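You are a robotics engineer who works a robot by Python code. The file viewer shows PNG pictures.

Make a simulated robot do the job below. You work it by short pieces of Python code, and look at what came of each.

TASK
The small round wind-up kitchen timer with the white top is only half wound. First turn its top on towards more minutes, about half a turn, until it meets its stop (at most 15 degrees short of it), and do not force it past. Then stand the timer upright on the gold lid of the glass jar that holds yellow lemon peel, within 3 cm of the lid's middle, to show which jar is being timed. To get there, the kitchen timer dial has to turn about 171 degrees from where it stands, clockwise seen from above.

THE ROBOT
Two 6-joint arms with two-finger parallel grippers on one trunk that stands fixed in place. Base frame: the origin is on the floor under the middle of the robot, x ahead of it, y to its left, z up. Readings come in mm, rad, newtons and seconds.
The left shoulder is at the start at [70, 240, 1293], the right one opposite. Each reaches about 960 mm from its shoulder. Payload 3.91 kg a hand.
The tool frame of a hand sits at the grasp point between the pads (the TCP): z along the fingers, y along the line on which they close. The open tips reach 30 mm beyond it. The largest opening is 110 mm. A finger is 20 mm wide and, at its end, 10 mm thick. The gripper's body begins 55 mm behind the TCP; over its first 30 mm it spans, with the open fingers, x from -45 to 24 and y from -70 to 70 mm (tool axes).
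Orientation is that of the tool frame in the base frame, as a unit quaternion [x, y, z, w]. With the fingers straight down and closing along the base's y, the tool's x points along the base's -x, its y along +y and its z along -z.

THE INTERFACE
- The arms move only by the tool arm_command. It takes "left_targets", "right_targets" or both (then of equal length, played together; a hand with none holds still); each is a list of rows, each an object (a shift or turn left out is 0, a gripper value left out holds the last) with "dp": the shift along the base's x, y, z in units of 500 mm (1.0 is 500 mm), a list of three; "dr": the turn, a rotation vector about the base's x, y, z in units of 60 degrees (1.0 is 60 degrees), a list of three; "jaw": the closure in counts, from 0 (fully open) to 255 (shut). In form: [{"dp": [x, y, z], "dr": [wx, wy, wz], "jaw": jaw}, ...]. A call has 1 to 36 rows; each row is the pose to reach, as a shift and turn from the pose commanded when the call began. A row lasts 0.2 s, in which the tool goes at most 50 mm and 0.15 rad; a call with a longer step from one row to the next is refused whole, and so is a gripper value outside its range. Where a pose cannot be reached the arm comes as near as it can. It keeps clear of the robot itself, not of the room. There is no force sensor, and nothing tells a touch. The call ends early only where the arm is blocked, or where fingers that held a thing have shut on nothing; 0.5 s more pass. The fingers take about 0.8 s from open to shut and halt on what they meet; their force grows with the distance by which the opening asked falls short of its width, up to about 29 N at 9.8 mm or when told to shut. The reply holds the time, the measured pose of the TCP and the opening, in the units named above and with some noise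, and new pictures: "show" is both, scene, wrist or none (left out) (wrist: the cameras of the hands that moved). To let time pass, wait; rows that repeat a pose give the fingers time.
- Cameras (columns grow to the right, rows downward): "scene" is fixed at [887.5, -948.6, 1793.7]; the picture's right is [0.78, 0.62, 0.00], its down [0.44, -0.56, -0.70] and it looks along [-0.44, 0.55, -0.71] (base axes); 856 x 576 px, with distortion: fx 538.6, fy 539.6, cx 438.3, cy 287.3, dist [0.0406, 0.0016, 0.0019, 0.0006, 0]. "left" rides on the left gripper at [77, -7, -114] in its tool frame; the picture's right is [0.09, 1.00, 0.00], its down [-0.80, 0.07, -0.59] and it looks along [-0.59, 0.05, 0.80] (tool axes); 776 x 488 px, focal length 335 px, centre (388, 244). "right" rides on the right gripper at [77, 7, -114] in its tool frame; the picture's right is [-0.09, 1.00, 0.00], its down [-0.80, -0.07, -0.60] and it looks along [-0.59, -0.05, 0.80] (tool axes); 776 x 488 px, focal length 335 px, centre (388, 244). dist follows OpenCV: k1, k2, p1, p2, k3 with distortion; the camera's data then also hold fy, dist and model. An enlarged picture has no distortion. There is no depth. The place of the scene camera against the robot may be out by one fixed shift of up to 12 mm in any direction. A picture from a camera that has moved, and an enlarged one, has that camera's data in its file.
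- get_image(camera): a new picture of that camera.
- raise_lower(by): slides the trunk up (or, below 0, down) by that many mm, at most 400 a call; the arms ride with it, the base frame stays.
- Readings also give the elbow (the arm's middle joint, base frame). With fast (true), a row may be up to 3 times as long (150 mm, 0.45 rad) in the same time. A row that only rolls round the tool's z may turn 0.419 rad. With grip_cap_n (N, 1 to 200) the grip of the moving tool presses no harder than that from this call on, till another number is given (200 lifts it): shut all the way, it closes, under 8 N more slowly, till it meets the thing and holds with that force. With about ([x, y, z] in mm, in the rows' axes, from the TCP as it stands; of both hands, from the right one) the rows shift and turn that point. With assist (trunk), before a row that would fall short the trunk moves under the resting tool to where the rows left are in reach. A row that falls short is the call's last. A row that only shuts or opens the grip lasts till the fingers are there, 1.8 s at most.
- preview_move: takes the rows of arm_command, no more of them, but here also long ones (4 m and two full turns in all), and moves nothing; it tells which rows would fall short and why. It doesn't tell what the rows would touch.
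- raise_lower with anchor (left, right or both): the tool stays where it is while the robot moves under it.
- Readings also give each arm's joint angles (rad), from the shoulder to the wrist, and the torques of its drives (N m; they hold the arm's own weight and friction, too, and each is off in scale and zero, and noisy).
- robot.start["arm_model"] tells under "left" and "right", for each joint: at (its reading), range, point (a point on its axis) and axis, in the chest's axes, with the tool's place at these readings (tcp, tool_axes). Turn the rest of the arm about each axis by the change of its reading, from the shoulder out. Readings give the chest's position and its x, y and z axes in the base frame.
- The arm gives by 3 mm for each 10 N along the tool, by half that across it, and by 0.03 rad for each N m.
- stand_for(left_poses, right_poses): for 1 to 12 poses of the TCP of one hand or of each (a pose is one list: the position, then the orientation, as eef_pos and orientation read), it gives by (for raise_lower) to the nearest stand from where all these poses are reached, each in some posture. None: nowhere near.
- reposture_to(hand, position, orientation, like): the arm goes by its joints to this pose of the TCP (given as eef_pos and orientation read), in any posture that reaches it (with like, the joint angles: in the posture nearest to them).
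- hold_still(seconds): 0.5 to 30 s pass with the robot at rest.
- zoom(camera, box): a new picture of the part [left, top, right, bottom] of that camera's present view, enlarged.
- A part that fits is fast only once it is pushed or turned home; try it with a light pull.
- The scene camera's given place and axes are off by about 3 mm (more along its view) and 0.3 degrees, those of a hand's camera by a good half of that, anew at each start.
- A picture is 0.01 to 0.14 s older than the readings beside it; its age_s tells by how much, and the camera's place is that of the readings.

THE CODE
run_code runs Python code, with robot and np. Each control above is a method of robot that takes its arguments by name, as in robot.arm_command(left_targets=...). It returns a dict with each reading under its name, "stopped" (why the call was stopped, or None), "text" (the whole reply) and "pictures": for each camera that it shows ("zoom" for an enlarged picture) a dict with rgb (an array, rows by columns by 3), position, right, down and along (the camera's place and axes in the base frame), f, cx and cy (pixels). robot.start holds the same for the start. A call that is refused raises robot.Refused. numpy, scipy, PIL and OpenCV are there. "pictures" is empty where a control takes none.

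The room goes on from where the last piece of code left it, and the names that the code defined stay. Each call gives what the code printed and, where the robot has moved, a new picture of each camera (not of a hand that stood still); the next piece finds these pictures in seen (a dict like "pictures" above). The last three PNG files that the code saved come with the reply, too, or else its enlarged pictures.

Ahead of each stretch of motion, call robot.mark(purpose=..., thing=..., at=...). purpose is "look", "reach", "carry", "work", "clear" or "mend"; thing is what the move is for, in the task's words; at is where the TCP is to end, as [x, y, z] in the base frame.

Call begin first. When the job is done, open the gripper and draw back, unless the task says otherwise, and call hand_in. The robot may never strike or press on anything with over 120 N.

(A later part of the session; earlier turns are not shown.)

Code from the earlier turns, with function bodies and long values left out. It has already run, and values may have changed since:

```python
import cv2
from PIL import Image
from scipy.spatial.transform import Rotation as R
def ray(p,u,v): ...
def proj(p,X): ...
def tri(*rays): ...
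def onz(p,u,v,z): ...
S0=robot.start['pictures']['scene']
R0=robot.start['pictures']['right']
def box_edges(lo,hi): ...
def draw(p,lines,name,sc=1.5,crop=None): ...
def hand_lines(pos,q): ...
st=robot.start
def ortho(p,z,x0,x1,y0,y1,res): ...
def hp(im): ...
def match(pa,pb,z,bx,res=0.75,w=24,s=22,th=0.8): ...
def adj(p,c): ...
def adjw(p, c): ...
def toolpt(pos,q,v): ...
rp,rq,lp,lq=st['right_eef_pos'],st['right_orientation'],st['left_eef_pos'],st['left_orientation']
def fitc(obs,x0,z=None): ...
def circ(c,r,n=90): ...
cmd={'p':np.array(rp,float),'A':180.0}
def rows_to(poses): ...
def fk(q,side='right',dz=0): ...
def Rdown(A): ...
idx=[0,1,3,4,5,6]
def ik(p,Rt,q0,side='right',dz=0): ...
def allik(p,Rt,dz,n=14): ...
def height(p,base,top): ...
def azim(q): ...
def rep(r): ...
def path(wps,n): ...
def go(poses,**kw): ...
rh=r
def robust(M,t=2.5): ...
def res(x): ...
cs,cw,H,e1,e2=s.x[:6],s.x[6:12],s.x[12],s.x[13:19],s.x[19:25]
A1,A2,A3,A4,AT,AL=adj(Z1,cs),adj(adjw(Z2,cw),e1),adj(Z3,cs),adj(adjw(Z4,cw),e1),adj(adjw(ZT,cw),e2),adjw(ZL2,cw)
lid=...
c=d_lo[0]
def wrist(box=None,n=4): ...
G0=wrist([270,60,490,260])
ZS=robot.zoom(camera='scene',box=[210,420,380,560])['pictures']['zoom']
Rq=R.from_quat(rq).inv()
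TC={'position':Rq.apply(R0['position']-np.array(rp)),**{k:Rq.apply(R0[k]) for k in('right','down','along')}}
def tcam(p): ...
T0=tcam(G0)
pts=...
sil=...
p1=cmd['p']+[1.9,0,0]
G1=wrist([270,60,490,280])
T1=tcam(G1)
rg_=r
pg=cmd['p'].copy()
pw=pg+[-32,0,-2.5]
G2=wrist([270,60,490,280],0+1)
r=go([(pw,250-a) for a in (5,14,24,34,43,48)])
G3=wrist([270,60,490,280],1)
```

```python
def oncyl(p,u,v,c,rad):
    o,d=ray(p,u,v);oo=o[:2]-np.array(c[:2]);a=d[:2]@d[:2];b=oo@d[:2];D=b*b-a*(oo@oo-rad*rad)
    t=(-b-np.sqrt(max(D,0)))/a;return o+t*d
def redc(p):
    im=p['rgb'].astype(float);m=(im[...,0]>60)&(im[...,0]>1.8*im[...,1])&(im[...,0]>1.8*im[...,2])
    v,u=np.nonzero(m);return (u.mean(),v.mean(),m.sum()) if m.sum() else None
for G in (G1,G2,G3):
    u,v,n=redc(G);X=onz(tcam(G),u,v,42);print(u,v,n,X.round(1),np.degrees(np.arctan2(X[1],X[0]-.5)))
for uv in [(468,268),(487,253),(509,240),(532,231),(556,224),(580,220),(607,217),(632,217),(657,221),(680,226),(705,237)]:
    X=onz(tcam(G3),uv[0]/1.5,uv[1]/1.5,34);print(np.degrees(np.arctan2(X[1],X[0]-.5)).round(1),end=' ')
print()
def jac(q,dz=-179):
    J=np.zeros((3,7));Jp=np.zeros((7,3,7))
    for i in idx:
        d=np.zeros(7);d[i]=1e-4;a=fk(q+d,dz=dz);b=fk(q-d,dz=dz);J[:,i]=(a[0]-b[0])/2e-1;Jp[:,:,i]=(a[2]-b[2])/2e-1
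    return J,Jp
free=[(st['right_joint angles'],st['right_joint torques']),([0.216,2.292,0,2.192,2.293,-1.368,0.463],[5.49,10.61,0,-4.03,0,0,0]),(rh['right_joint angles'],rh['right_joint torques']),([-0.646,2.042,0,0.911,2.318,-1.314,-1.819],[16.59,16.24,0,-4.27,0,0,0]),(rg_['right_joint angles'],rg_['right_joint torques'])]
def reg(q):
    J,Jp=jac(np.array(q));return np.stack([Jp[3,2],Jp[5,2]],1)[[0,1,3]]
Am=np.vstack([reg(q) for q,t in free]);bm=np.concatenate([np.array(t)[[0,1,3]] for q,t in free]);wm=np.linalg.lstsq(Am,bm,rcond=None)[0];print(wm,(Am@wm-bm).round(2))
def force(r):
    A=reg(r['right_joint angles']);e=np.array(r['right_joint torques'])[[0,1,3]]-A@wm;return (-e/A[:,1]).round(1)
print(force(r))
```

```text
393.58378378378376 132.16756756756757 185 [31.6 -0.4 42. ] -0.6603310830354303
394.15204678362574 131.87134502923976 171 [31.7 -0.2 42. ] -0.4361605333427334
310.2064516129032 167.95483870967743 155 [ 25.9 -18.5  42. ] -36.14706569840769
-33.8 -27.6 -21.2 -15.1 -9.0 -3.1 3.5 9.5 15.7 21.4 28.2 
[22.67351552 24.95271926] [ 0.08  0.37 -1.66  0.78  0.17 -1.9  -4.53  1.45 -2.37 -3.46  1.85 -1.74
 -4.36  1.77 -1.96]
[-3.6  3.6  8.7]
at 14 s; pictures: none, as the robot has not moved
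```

```python
pu=pg+[-32,0,4];pw=pg+[-32,0,-5]
robot.mark(purpose='mend',thing='kitchen timer: base slipped, bring its pointer into view',at=pw.tolist())
r=go([(pu-[0,0,2],202),(pu,202)]+[(pu,202+a) for a in (8,24,45,66,82,90)]+[(pg+[-32,0,0],292),(pg+[-32,0,-3],292),(pw,292)])
def scene_t(X,h=32):
    u,v=proj(adj(S0,cs),X)[0]
    return adj(robot.zoom(camera='scene',box=[int(u-1.5*h),int(v-h),int(u+1.5*h),int(v+h)])['pictures']['zoom'],cs)
G4=wrist([270,60,490,280],1);u,v,n=redc(G4);X=onz(tcam(G4),u,v,42);print(np.degrees(np.arctan2(X[1],X[0]-.5)))
S1=scene_t([453,-817,945],40)
```

```text
t 16.3 stopped None pos [452.3, -815.8, 979.0] A 291.76 z axis [-0.0028 -0.0005 -1.    ] gap 61.1
  q [-0.461, 1.937, 0.0, 1.016, 2.115, -1.361, -2.478] tau [11.72, 17.79, 0.01, -2.36, 0.23, -0.33, -0.04] chest [2.4, -0.6, 1113.1]
-35.74043993337107
at 16 s; pictures: scene, right, 058_zoom.png, 059_zoom.png
```

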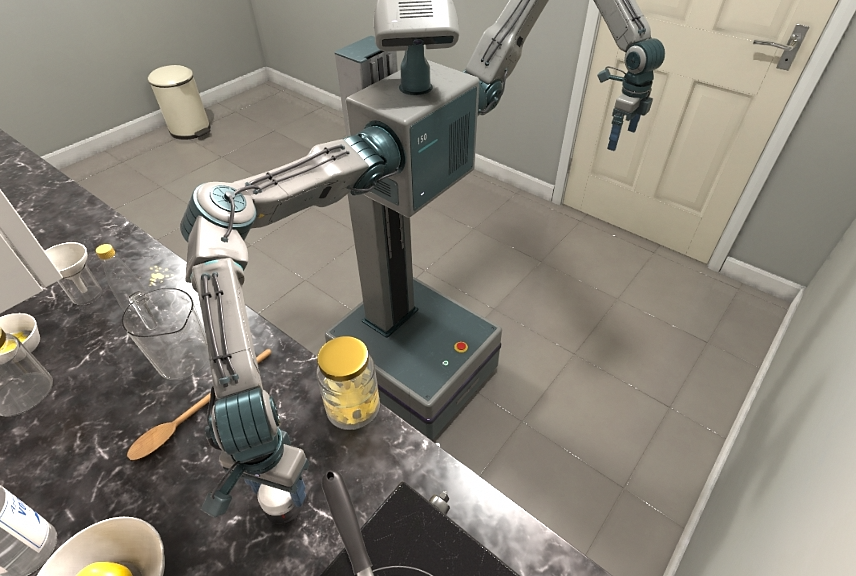

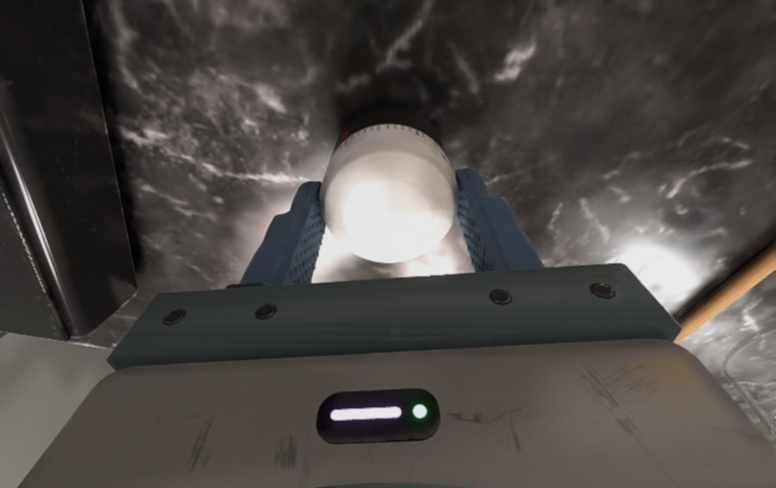

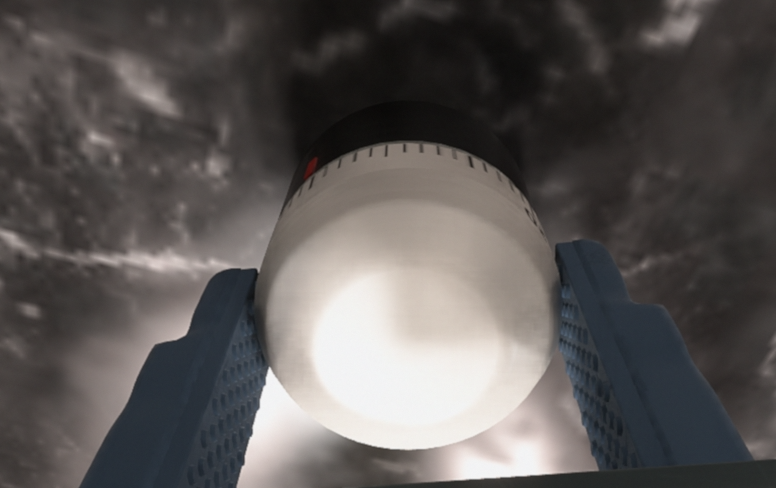

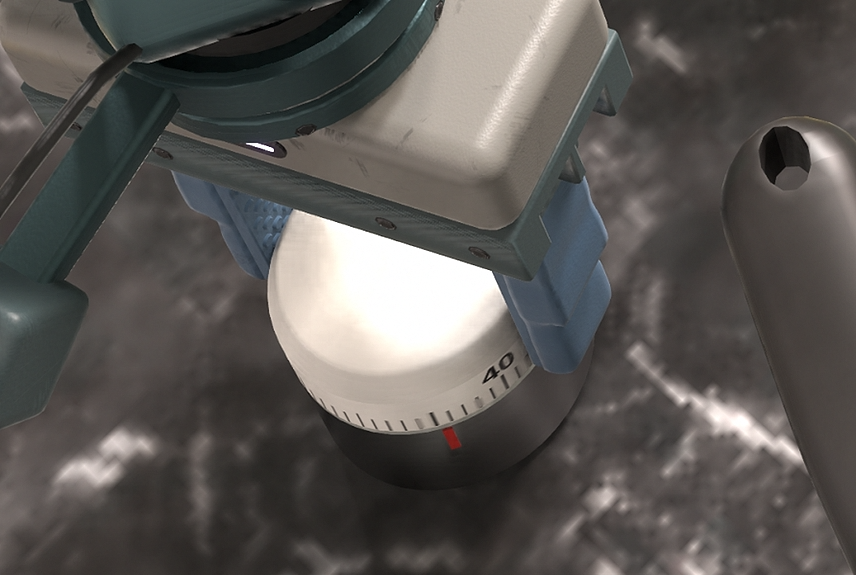

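```python
robot.mark(purpose='work',thing='kitchen timer dial',at=pw.tolist())
v=np.r_[2,4,np.full(19,6.2),5,3.5,2];a=np.cumsum(v)/v.sum()*135
r=go([(pw,292-x) for x in a])
G5=wrist([270,60,490,280],1)
S2=scene_t([453,-817,945],40)
print(redc(S1),redc(S2))
```

```text
t 21.5 stopped None pos [452.3, -815.7, 979.0] A 157.27 z axis [ 0.0047  0.0031 -1.    ] gap 61.1
  q [-0.457, 1.932, 0.0, 1.016, 2.115, -1.358, -0.133] tau [11.36, 15.51, 0.28, -2.33, -0.28, -0.32, 0.05] chest [2.1, 0.6, 1113.2]
(np.float64(451.2240663900415), np.float64(437.85477178423236), np.int64(241)) (np.float64(443.4078947368421), np.float64(432.82456140350877), np.int64(228))
at 21 s; pictures: scene, right, 063_zoom.png, 064_zoom.png
```

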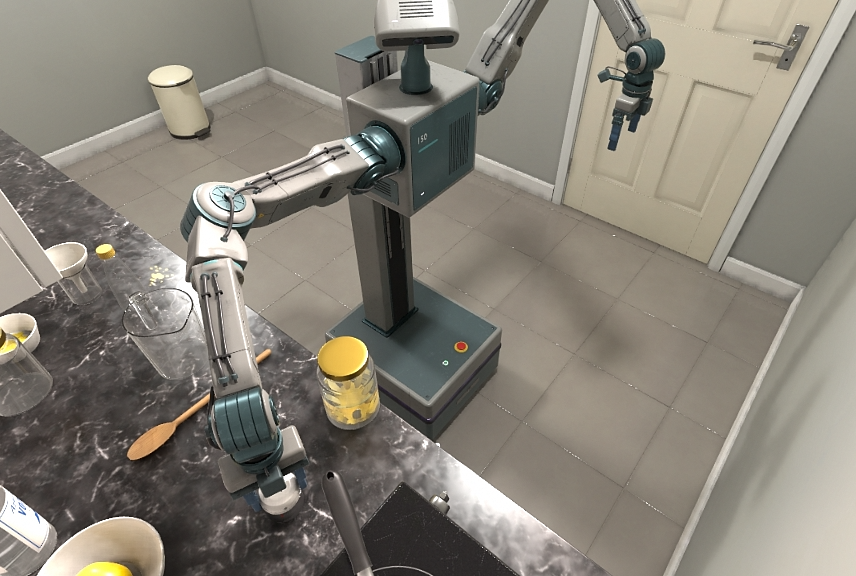

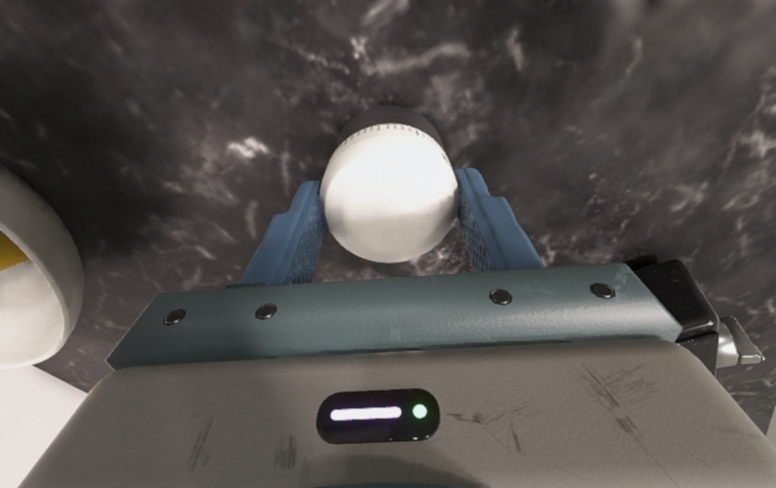

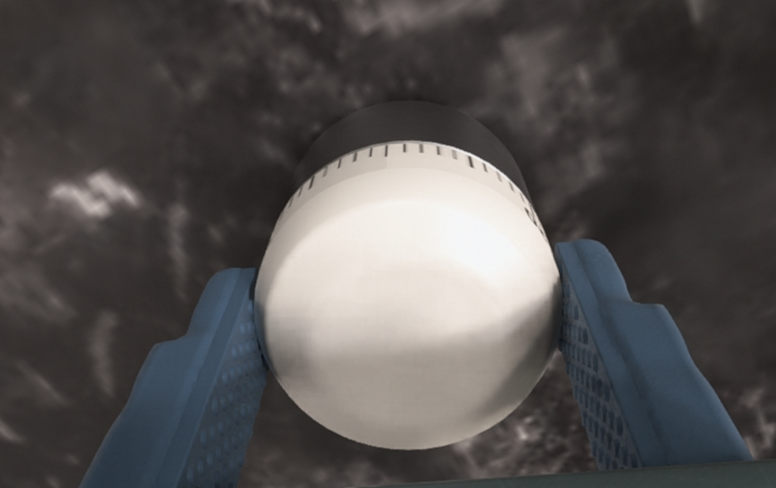

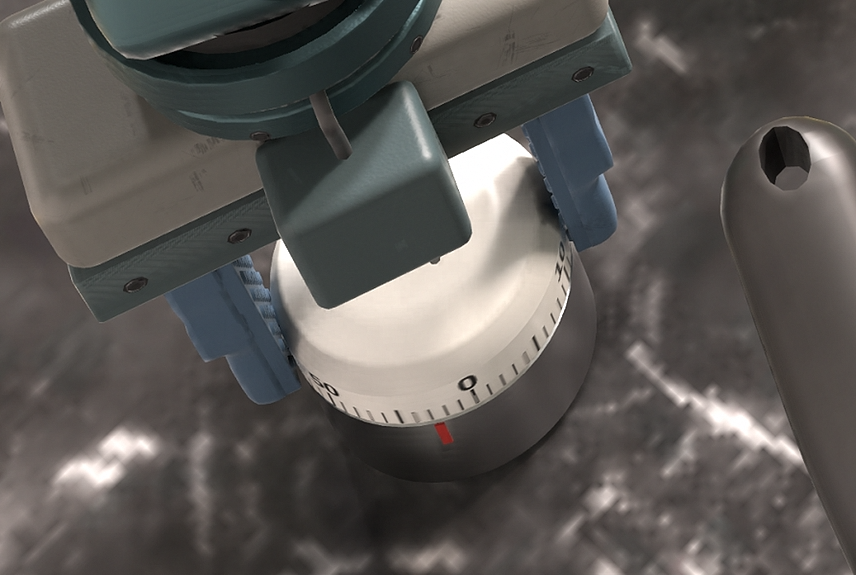

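```python
def unroll(p,c,rad,az0,az1,z0,z1,k=12,kz=8):
    az=np.radians(np.arange(az0,az1,np.sign(az1-az0)/k));zs=np.arange(z0,z1,np.sign(z1-z0)/kz)
    Az,Zs=np.meshgrid(az,zs);P=np.stack([c[0]+rad*np.cos(Az).ravel(),c[1]+rad*np.sin(Az).ravel(),Zs.ravel()],1)
    q=proj(p,P).astype(np.float32)
    return cv2.remap(np.ascontiguousarray(p['rgb']),q[:,0].reshape(Az.shape),q[:,1].reshape(Az.shape),cv2.INTER_CUBIC)
c2=fitc([(S2,[(312,392),(350,417),(400,427),(450,420),(500,396),(540,355),(565,305),(572,275)])],[453,-816,946,31],946)[0];print(c2)
c1=fitc([(S1,[(300,378),(330,412),(370,430),(410,434),(460,424),(500,399),(530,370)])],[453,-816,946,31],946)[0];print(c1)
S3=scene_t([453+26,-816-16,945],22)
U=[unroll(AT,[484.3,-817.3],31.2,210,290,957,932),unroll(T0,[-.7,-1.8],31,40,-40,24,49),unroll(tcam(G1),[.5,0],31,40,-40,24,49),unroll(tcam(G2),[.5,0],31,40,-40,24,49),unroll(S1,c1,c1[3],285,365,957,932),unroll(S3,c2,c2[3],285,365,957,932)]
Image.fromarray(np.vstack([u[:200,:960] for u in U])).save('a.png')
```

```text
[ 453.  -816.8  949.9   31.2]
[ 454.5 -818.4  946.    30.4]
at 21 s; pictures: a.png
```

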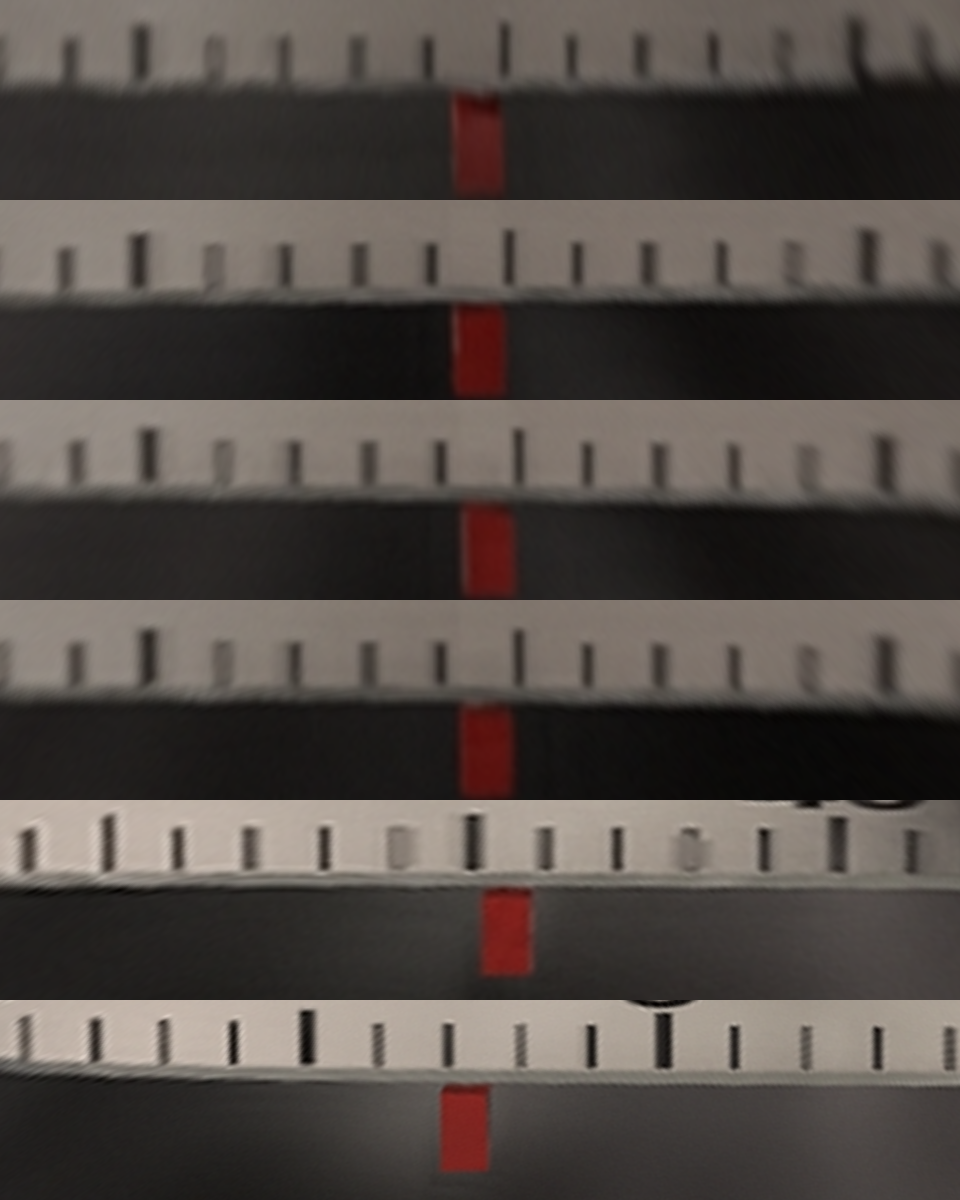

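```python
robot.mark(purpose='work',thing='kitchen timer dial',at=pw.tolist())
r=go([(pw,157-x) for x in (2,4,5.5,6.5)])
S4=scene_t([453+26,-816-16,945],22)
Image.fromarray(np.vstack([unroll(S,c2,c2[3],285,365,957,932)[:200,:960] for S in (S3,S4)])).save('a.png')
Image.fromarray(S4['rgb']).save('b.png')
```

```text
t 22.6 stopped None pos [452.4, -815.7, 979.0] A 150.93 z axis [ 0.0044  0.0009 -1.    ] gap 61.1
  q [-0.461, 1.936, 0.0, 1.016, 2.117, -1.356, -0.019] tau [11.03, 16.13, -0.2, -2.0, 0.27, -0.15, 0.07] chest [1.6, 0.3, 1113.2]
at 23 s; pictures: scene, right, a.png, b.png
```

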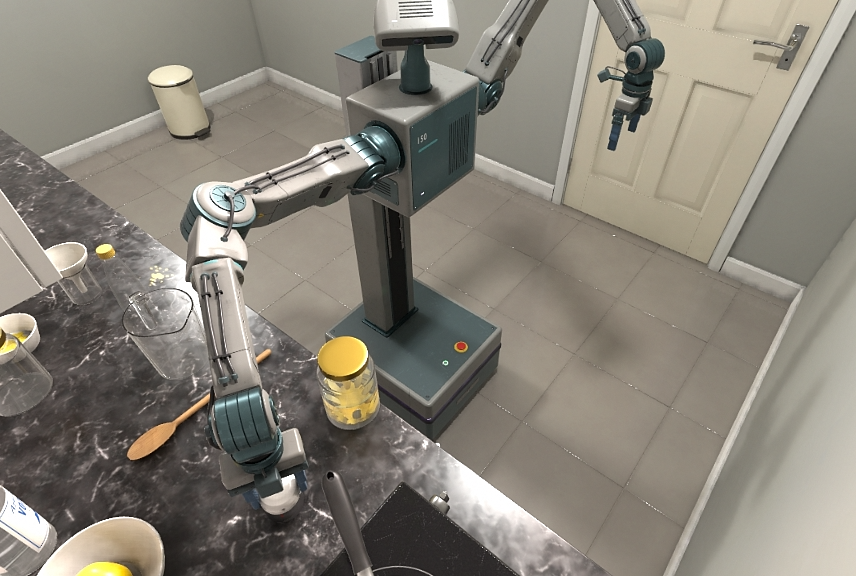

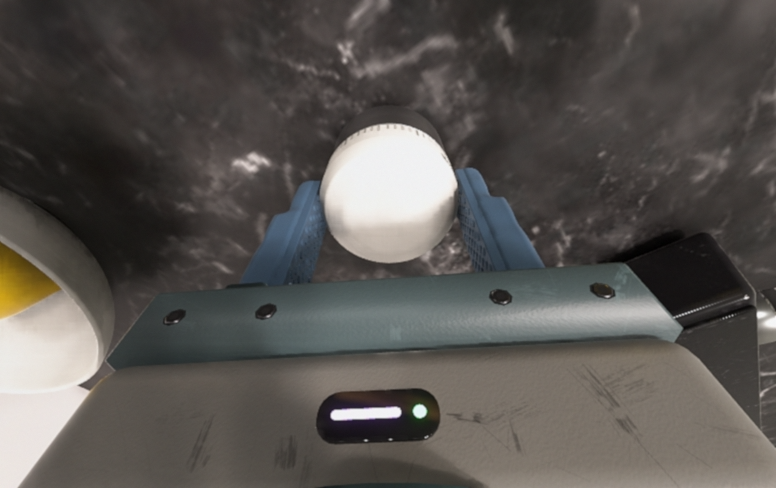

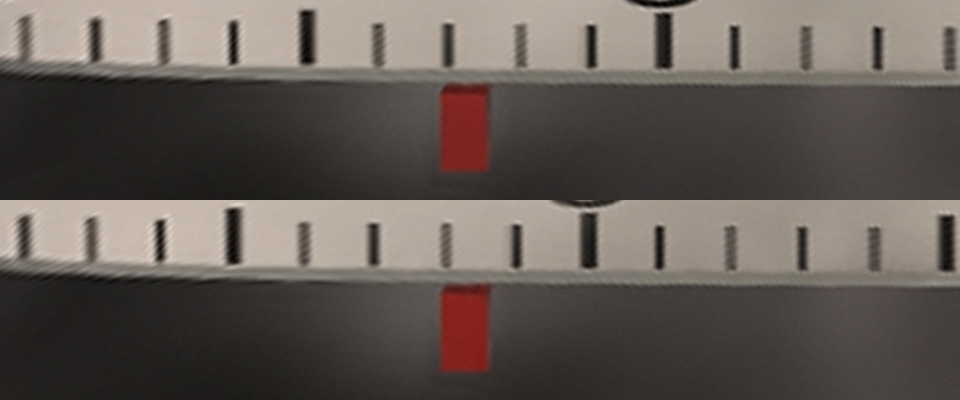

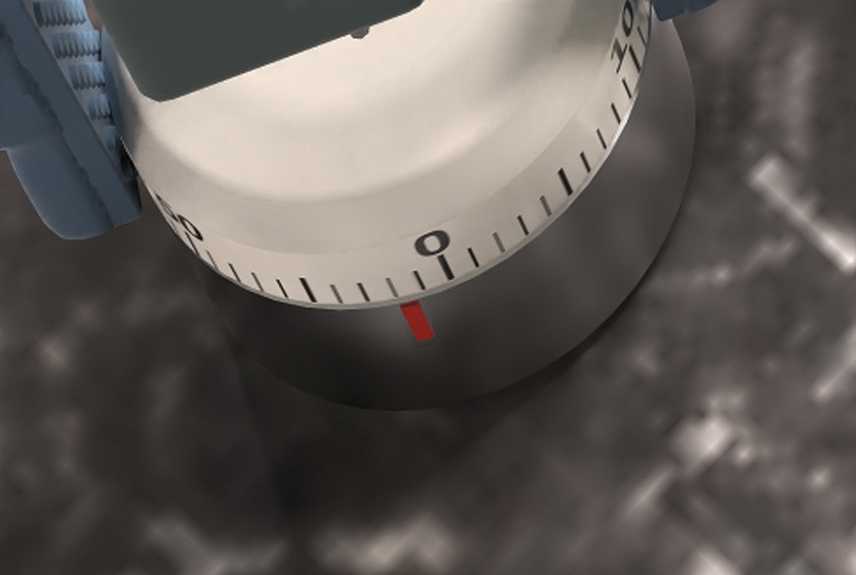

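```python
P=path([([453.5,-812,1050],150.5),([443,-765,1152],150.5),([421,-660,1172],150.5),([412.5,-618.5,1150],150.5)],14)
t=robot.preview_move(right_targets=rows_to(P))['text'];print(t)
if 'every row' in t:
    robot.mark(purpose='carry',thing='kitchen timer onto the gold lid of the lemon peel jar',at=[411,-619,1136.5])
    r=go(P)
    G6=wrist([250,40,520,280],1);S5=scene_t([411,-619,1085],50)
    L=[(circ(lid[0][:3],lid[0][3]),(255,0,0)),(circ(np.array(r['right_eef_pos'])-[0,0,68.2],30),(0,255,0))]
    draw(G6,L,'a.png',1.3);draw(S5,L,'b.png',1.3)
```

```text
every row is in reach
t 25.9 stopped None pos [411.0, -618.5, 1151.3] A 150.57 z axis [ 0.0024  0.0014 -1.    ] gap 61.1
  q [0.222, 1.95, 0.0, 1.637, 1.963, -1.763, 0.574] tau [10.14, 17.05, -0.15, -2.12, -0.17, -0.31, 0.04] chest [1.2, -1.4, 1112.5]
at 26 s; pictures: scene, right, a.png, b.png
```

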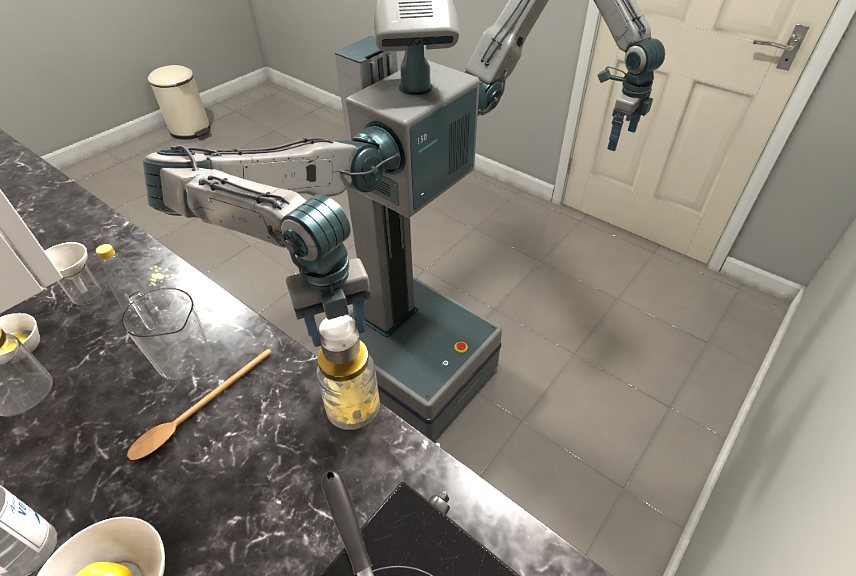

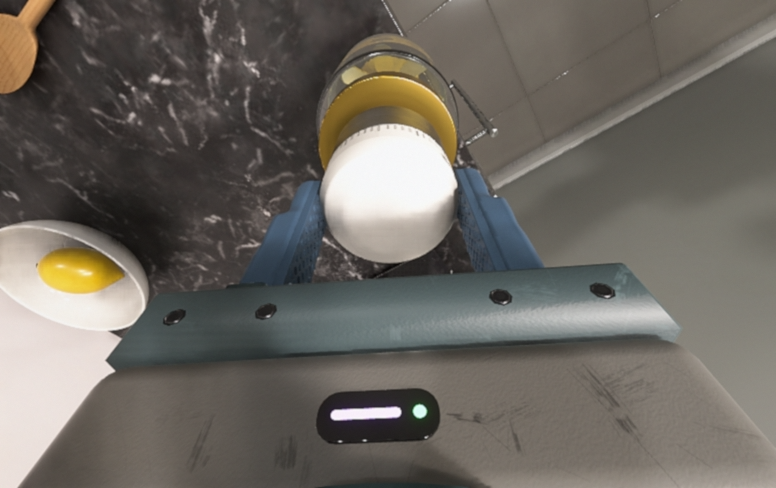

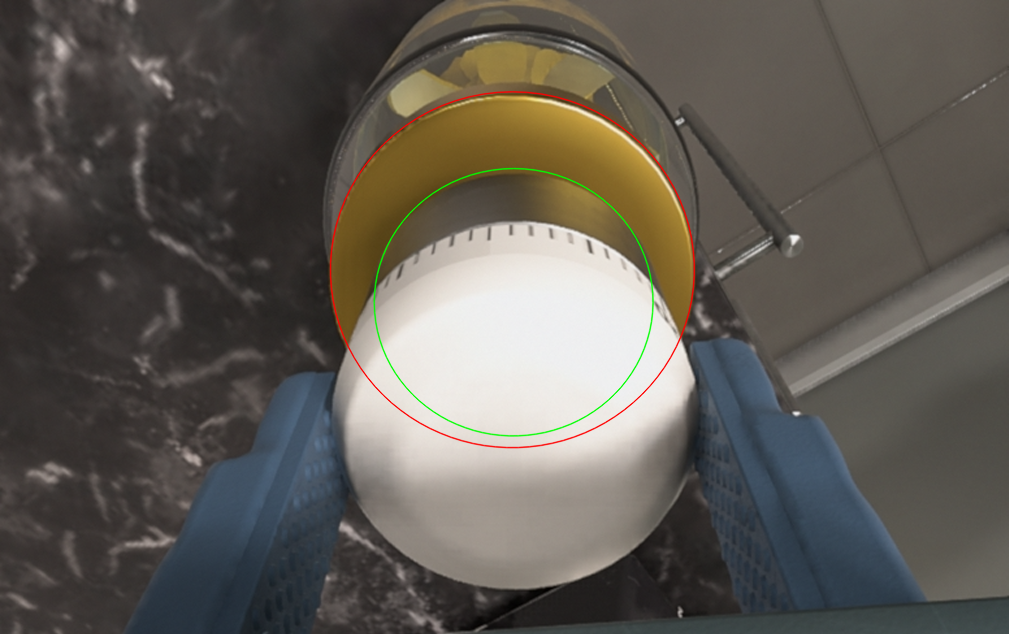

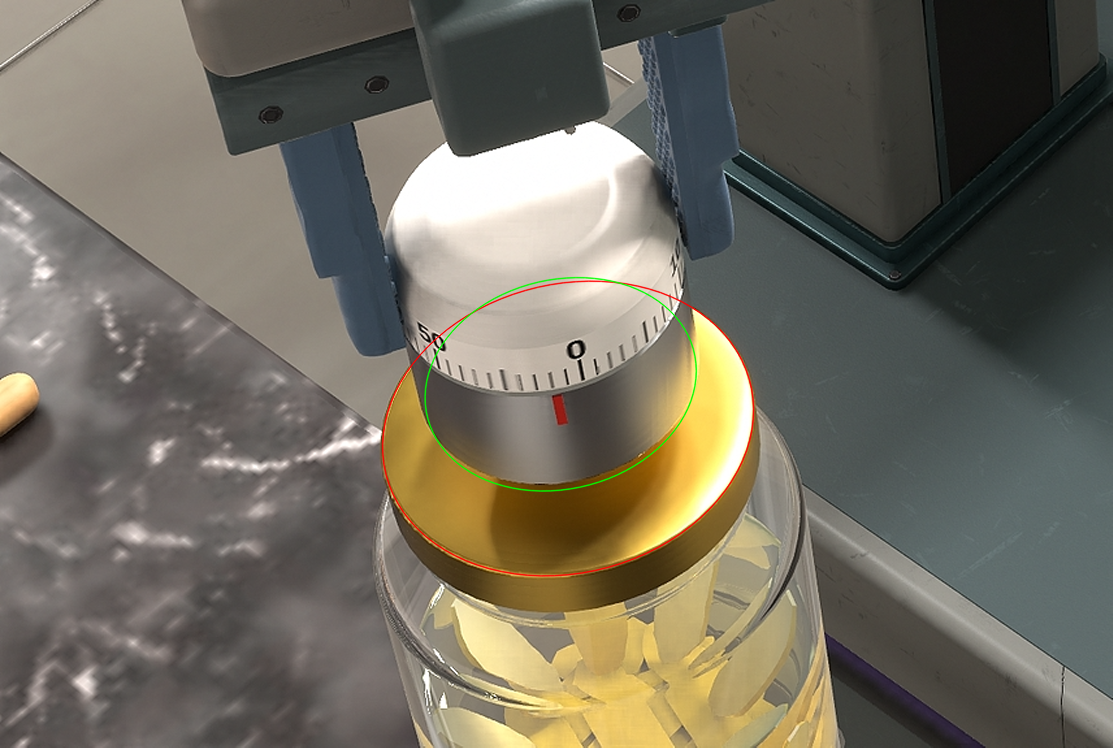

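```python
r=go([([412.5,-618.5,z],150.5) for z in (1145,1140,1137,1135)])
G7=wrist([250,40,520,280],1);S6=scene_t([411,-619,1085],50)
L=[(circ(lid[0][:3],lid[0][3]),(255,0,0))]
draw(G7,L,'a.png',1.3);draw(S6,L,'b.png',1.3);print(redc(S5),redc(S6))
print(proj(S6,[[436,-637,1110],[436,-637,1095]]))
```

```text
t 27.0 stopped None pos [411.0, -618.3, 1137.0] A 150.57 z axis [ 0.0024  0.0014 -1.    ] gap 61.1
  q [0.244, 1.897, 0.0, 1.656, 1.918, -1.782, 0.595] tau [10.33, 17.24, -0.07, -1.83, -0.22, -0.29, 0.06] chest [1.3, -1.6, 1112.5]
(np.float64(430.6170212765957), np.float64(314.95212765957444), np.int64(188)) (np.float64(435.9), np.float64(348.77222222222224), np.int64(180))
[[433.80821691 319.06482626]
 [440.66349936 351.95159454]]
at 27 s; pictures: scene, right, a.png, b.png
```

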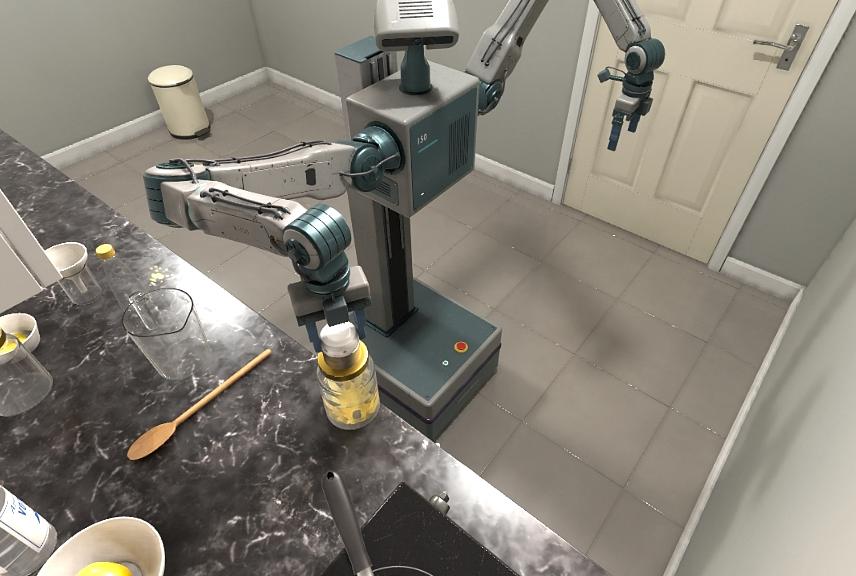

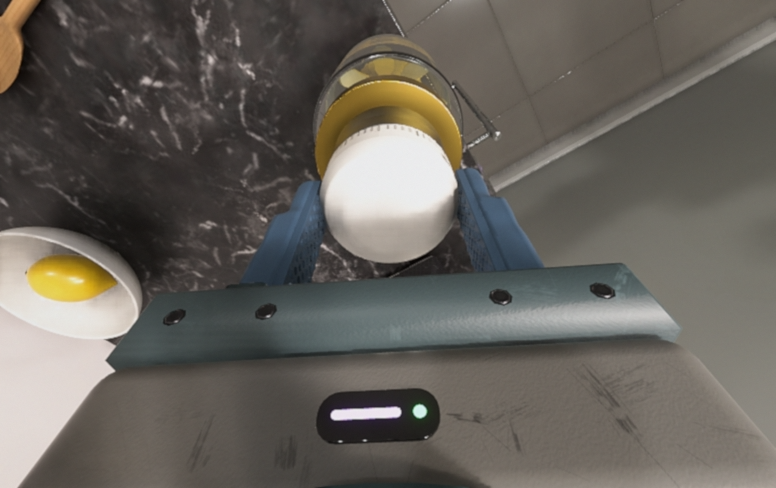

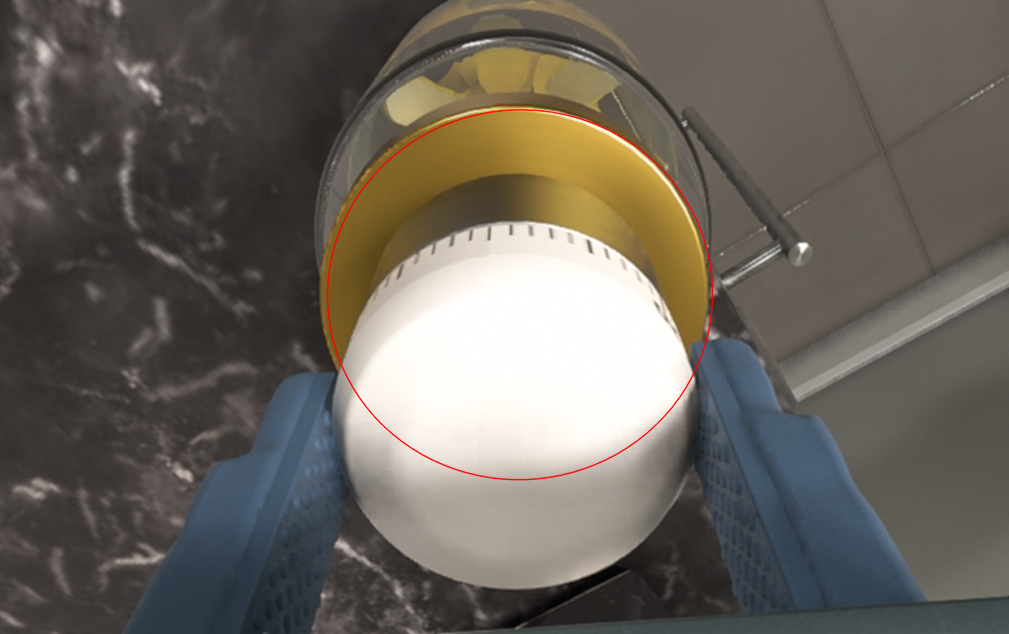

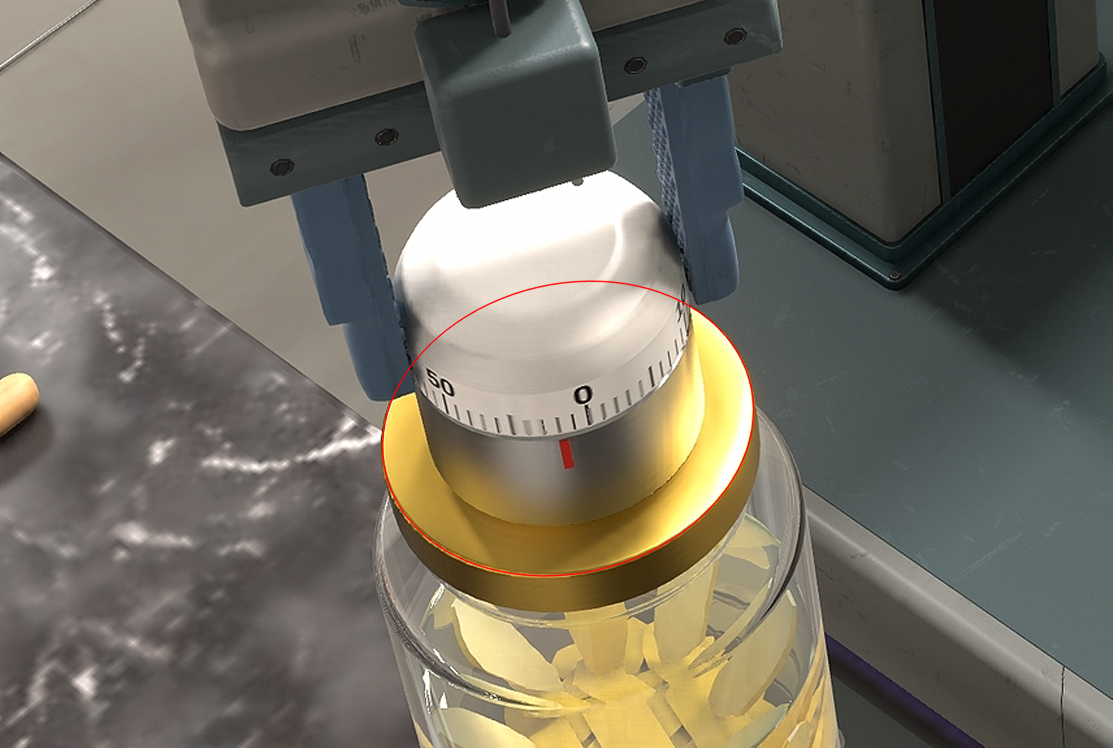

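```python
p0=cmd['p'].copy()
P=[(p0,150.5,0)]+[(p,A,0) for p,A in path([([411,-612,1195],150.5),([385,-490,1235],150.5)],7)]
t=robot.preview_move(right_targets=rows_to(P))['text'];print(t)
if 'every row' in t:
    robot.mark(purpose='clear',thing='kitchen timer',at=[385,-490,1235])
    r=go(P)
    S7=scene_t([411,-619,1085],50)
    draw(S7,[(circ(lid[0][:3],lid[0][3]),(255,0,0)),(circ(lid[0][:3],30),(0,255,0))],'a.png',1.3);print(redc(S7))
    S8=scene_t([436,-637,1100],22)
    Image.fromarray(unroll(S8,[411,-618.6],31,290,370,1115,1090)).save('b.png')
```

```text
every row is in reach
t 29.8 stopped None pos [382.7, -488.8, 1235.5] A 150.57 z axis [ 0.  0. -1.] gap 110.0
  q [0.23, 2.33, 0.0, 1.815, 2.354, -1.627, 0.689] tau [6.88, 11.68, 0.23, -4.67, -0.07, -0.26, 0.01] chest [1.1, -1.2, 1112.5]
(np.float64(434.85795454545456), np.float64(349.1761363636364), np.int64(176))
at 30 s; pictures: scene, right, a.png, b.png
```

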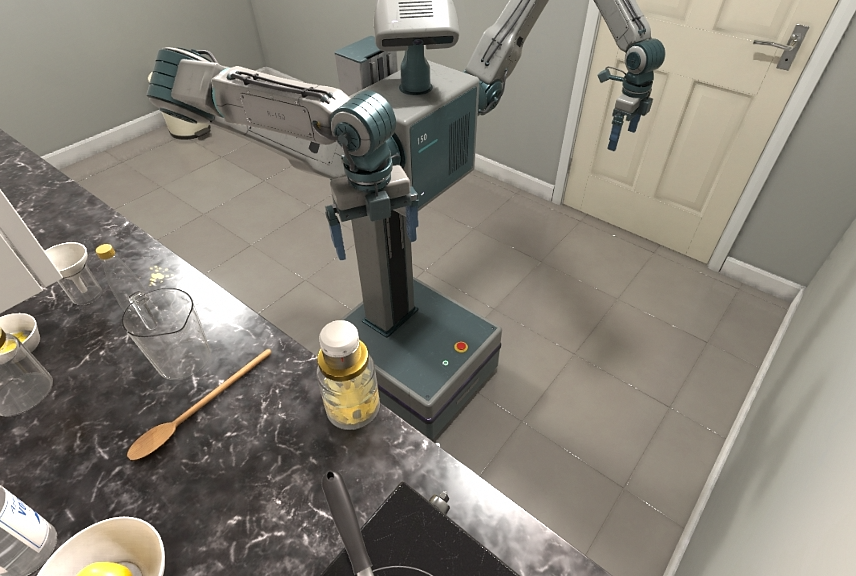

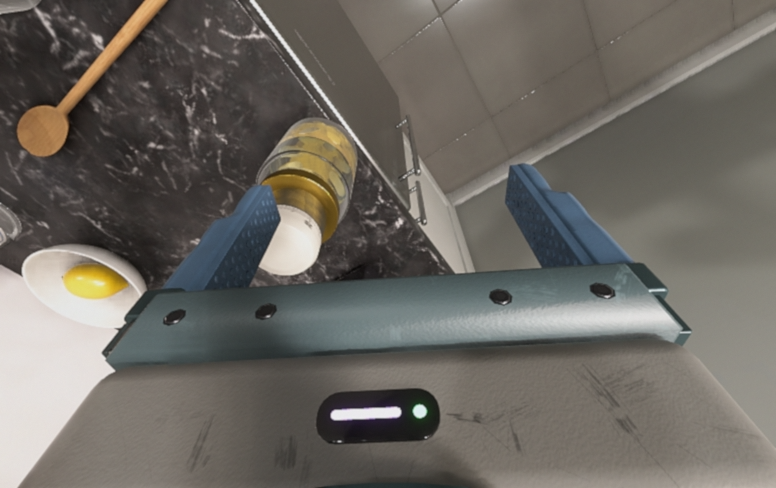

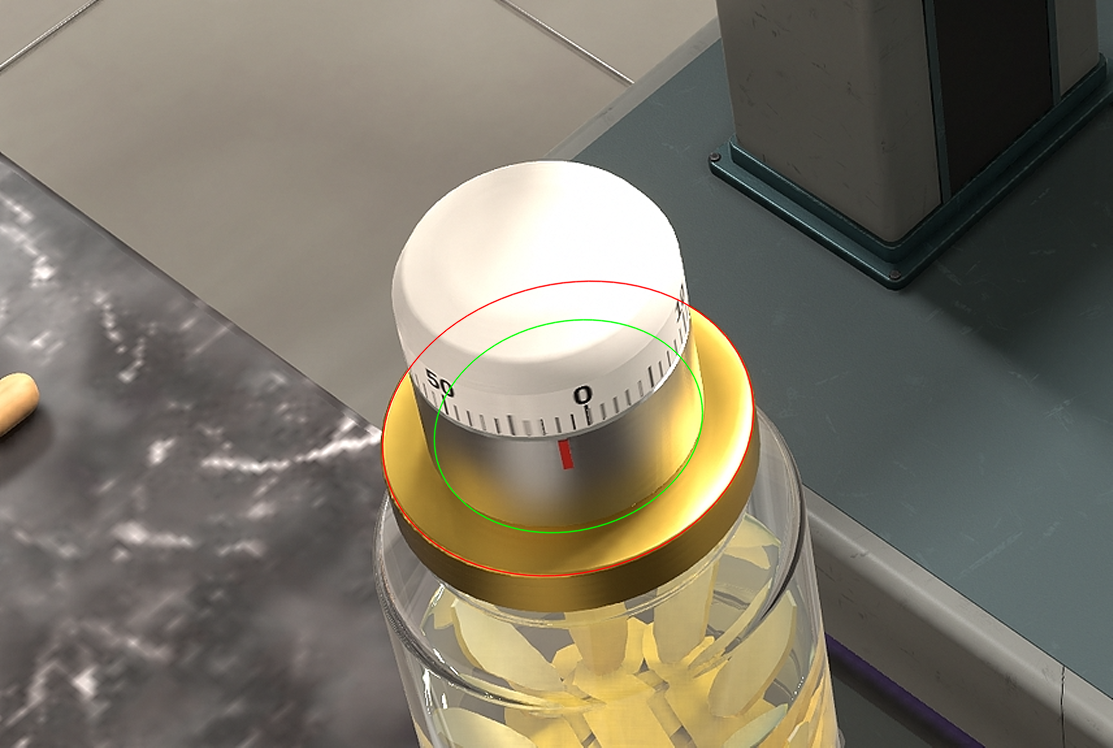

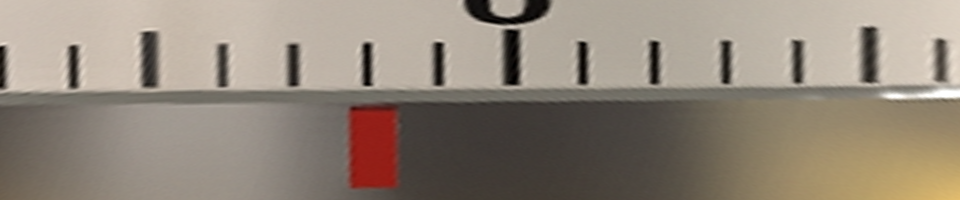

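Request:
hand_in()

```text
Handed in.
```

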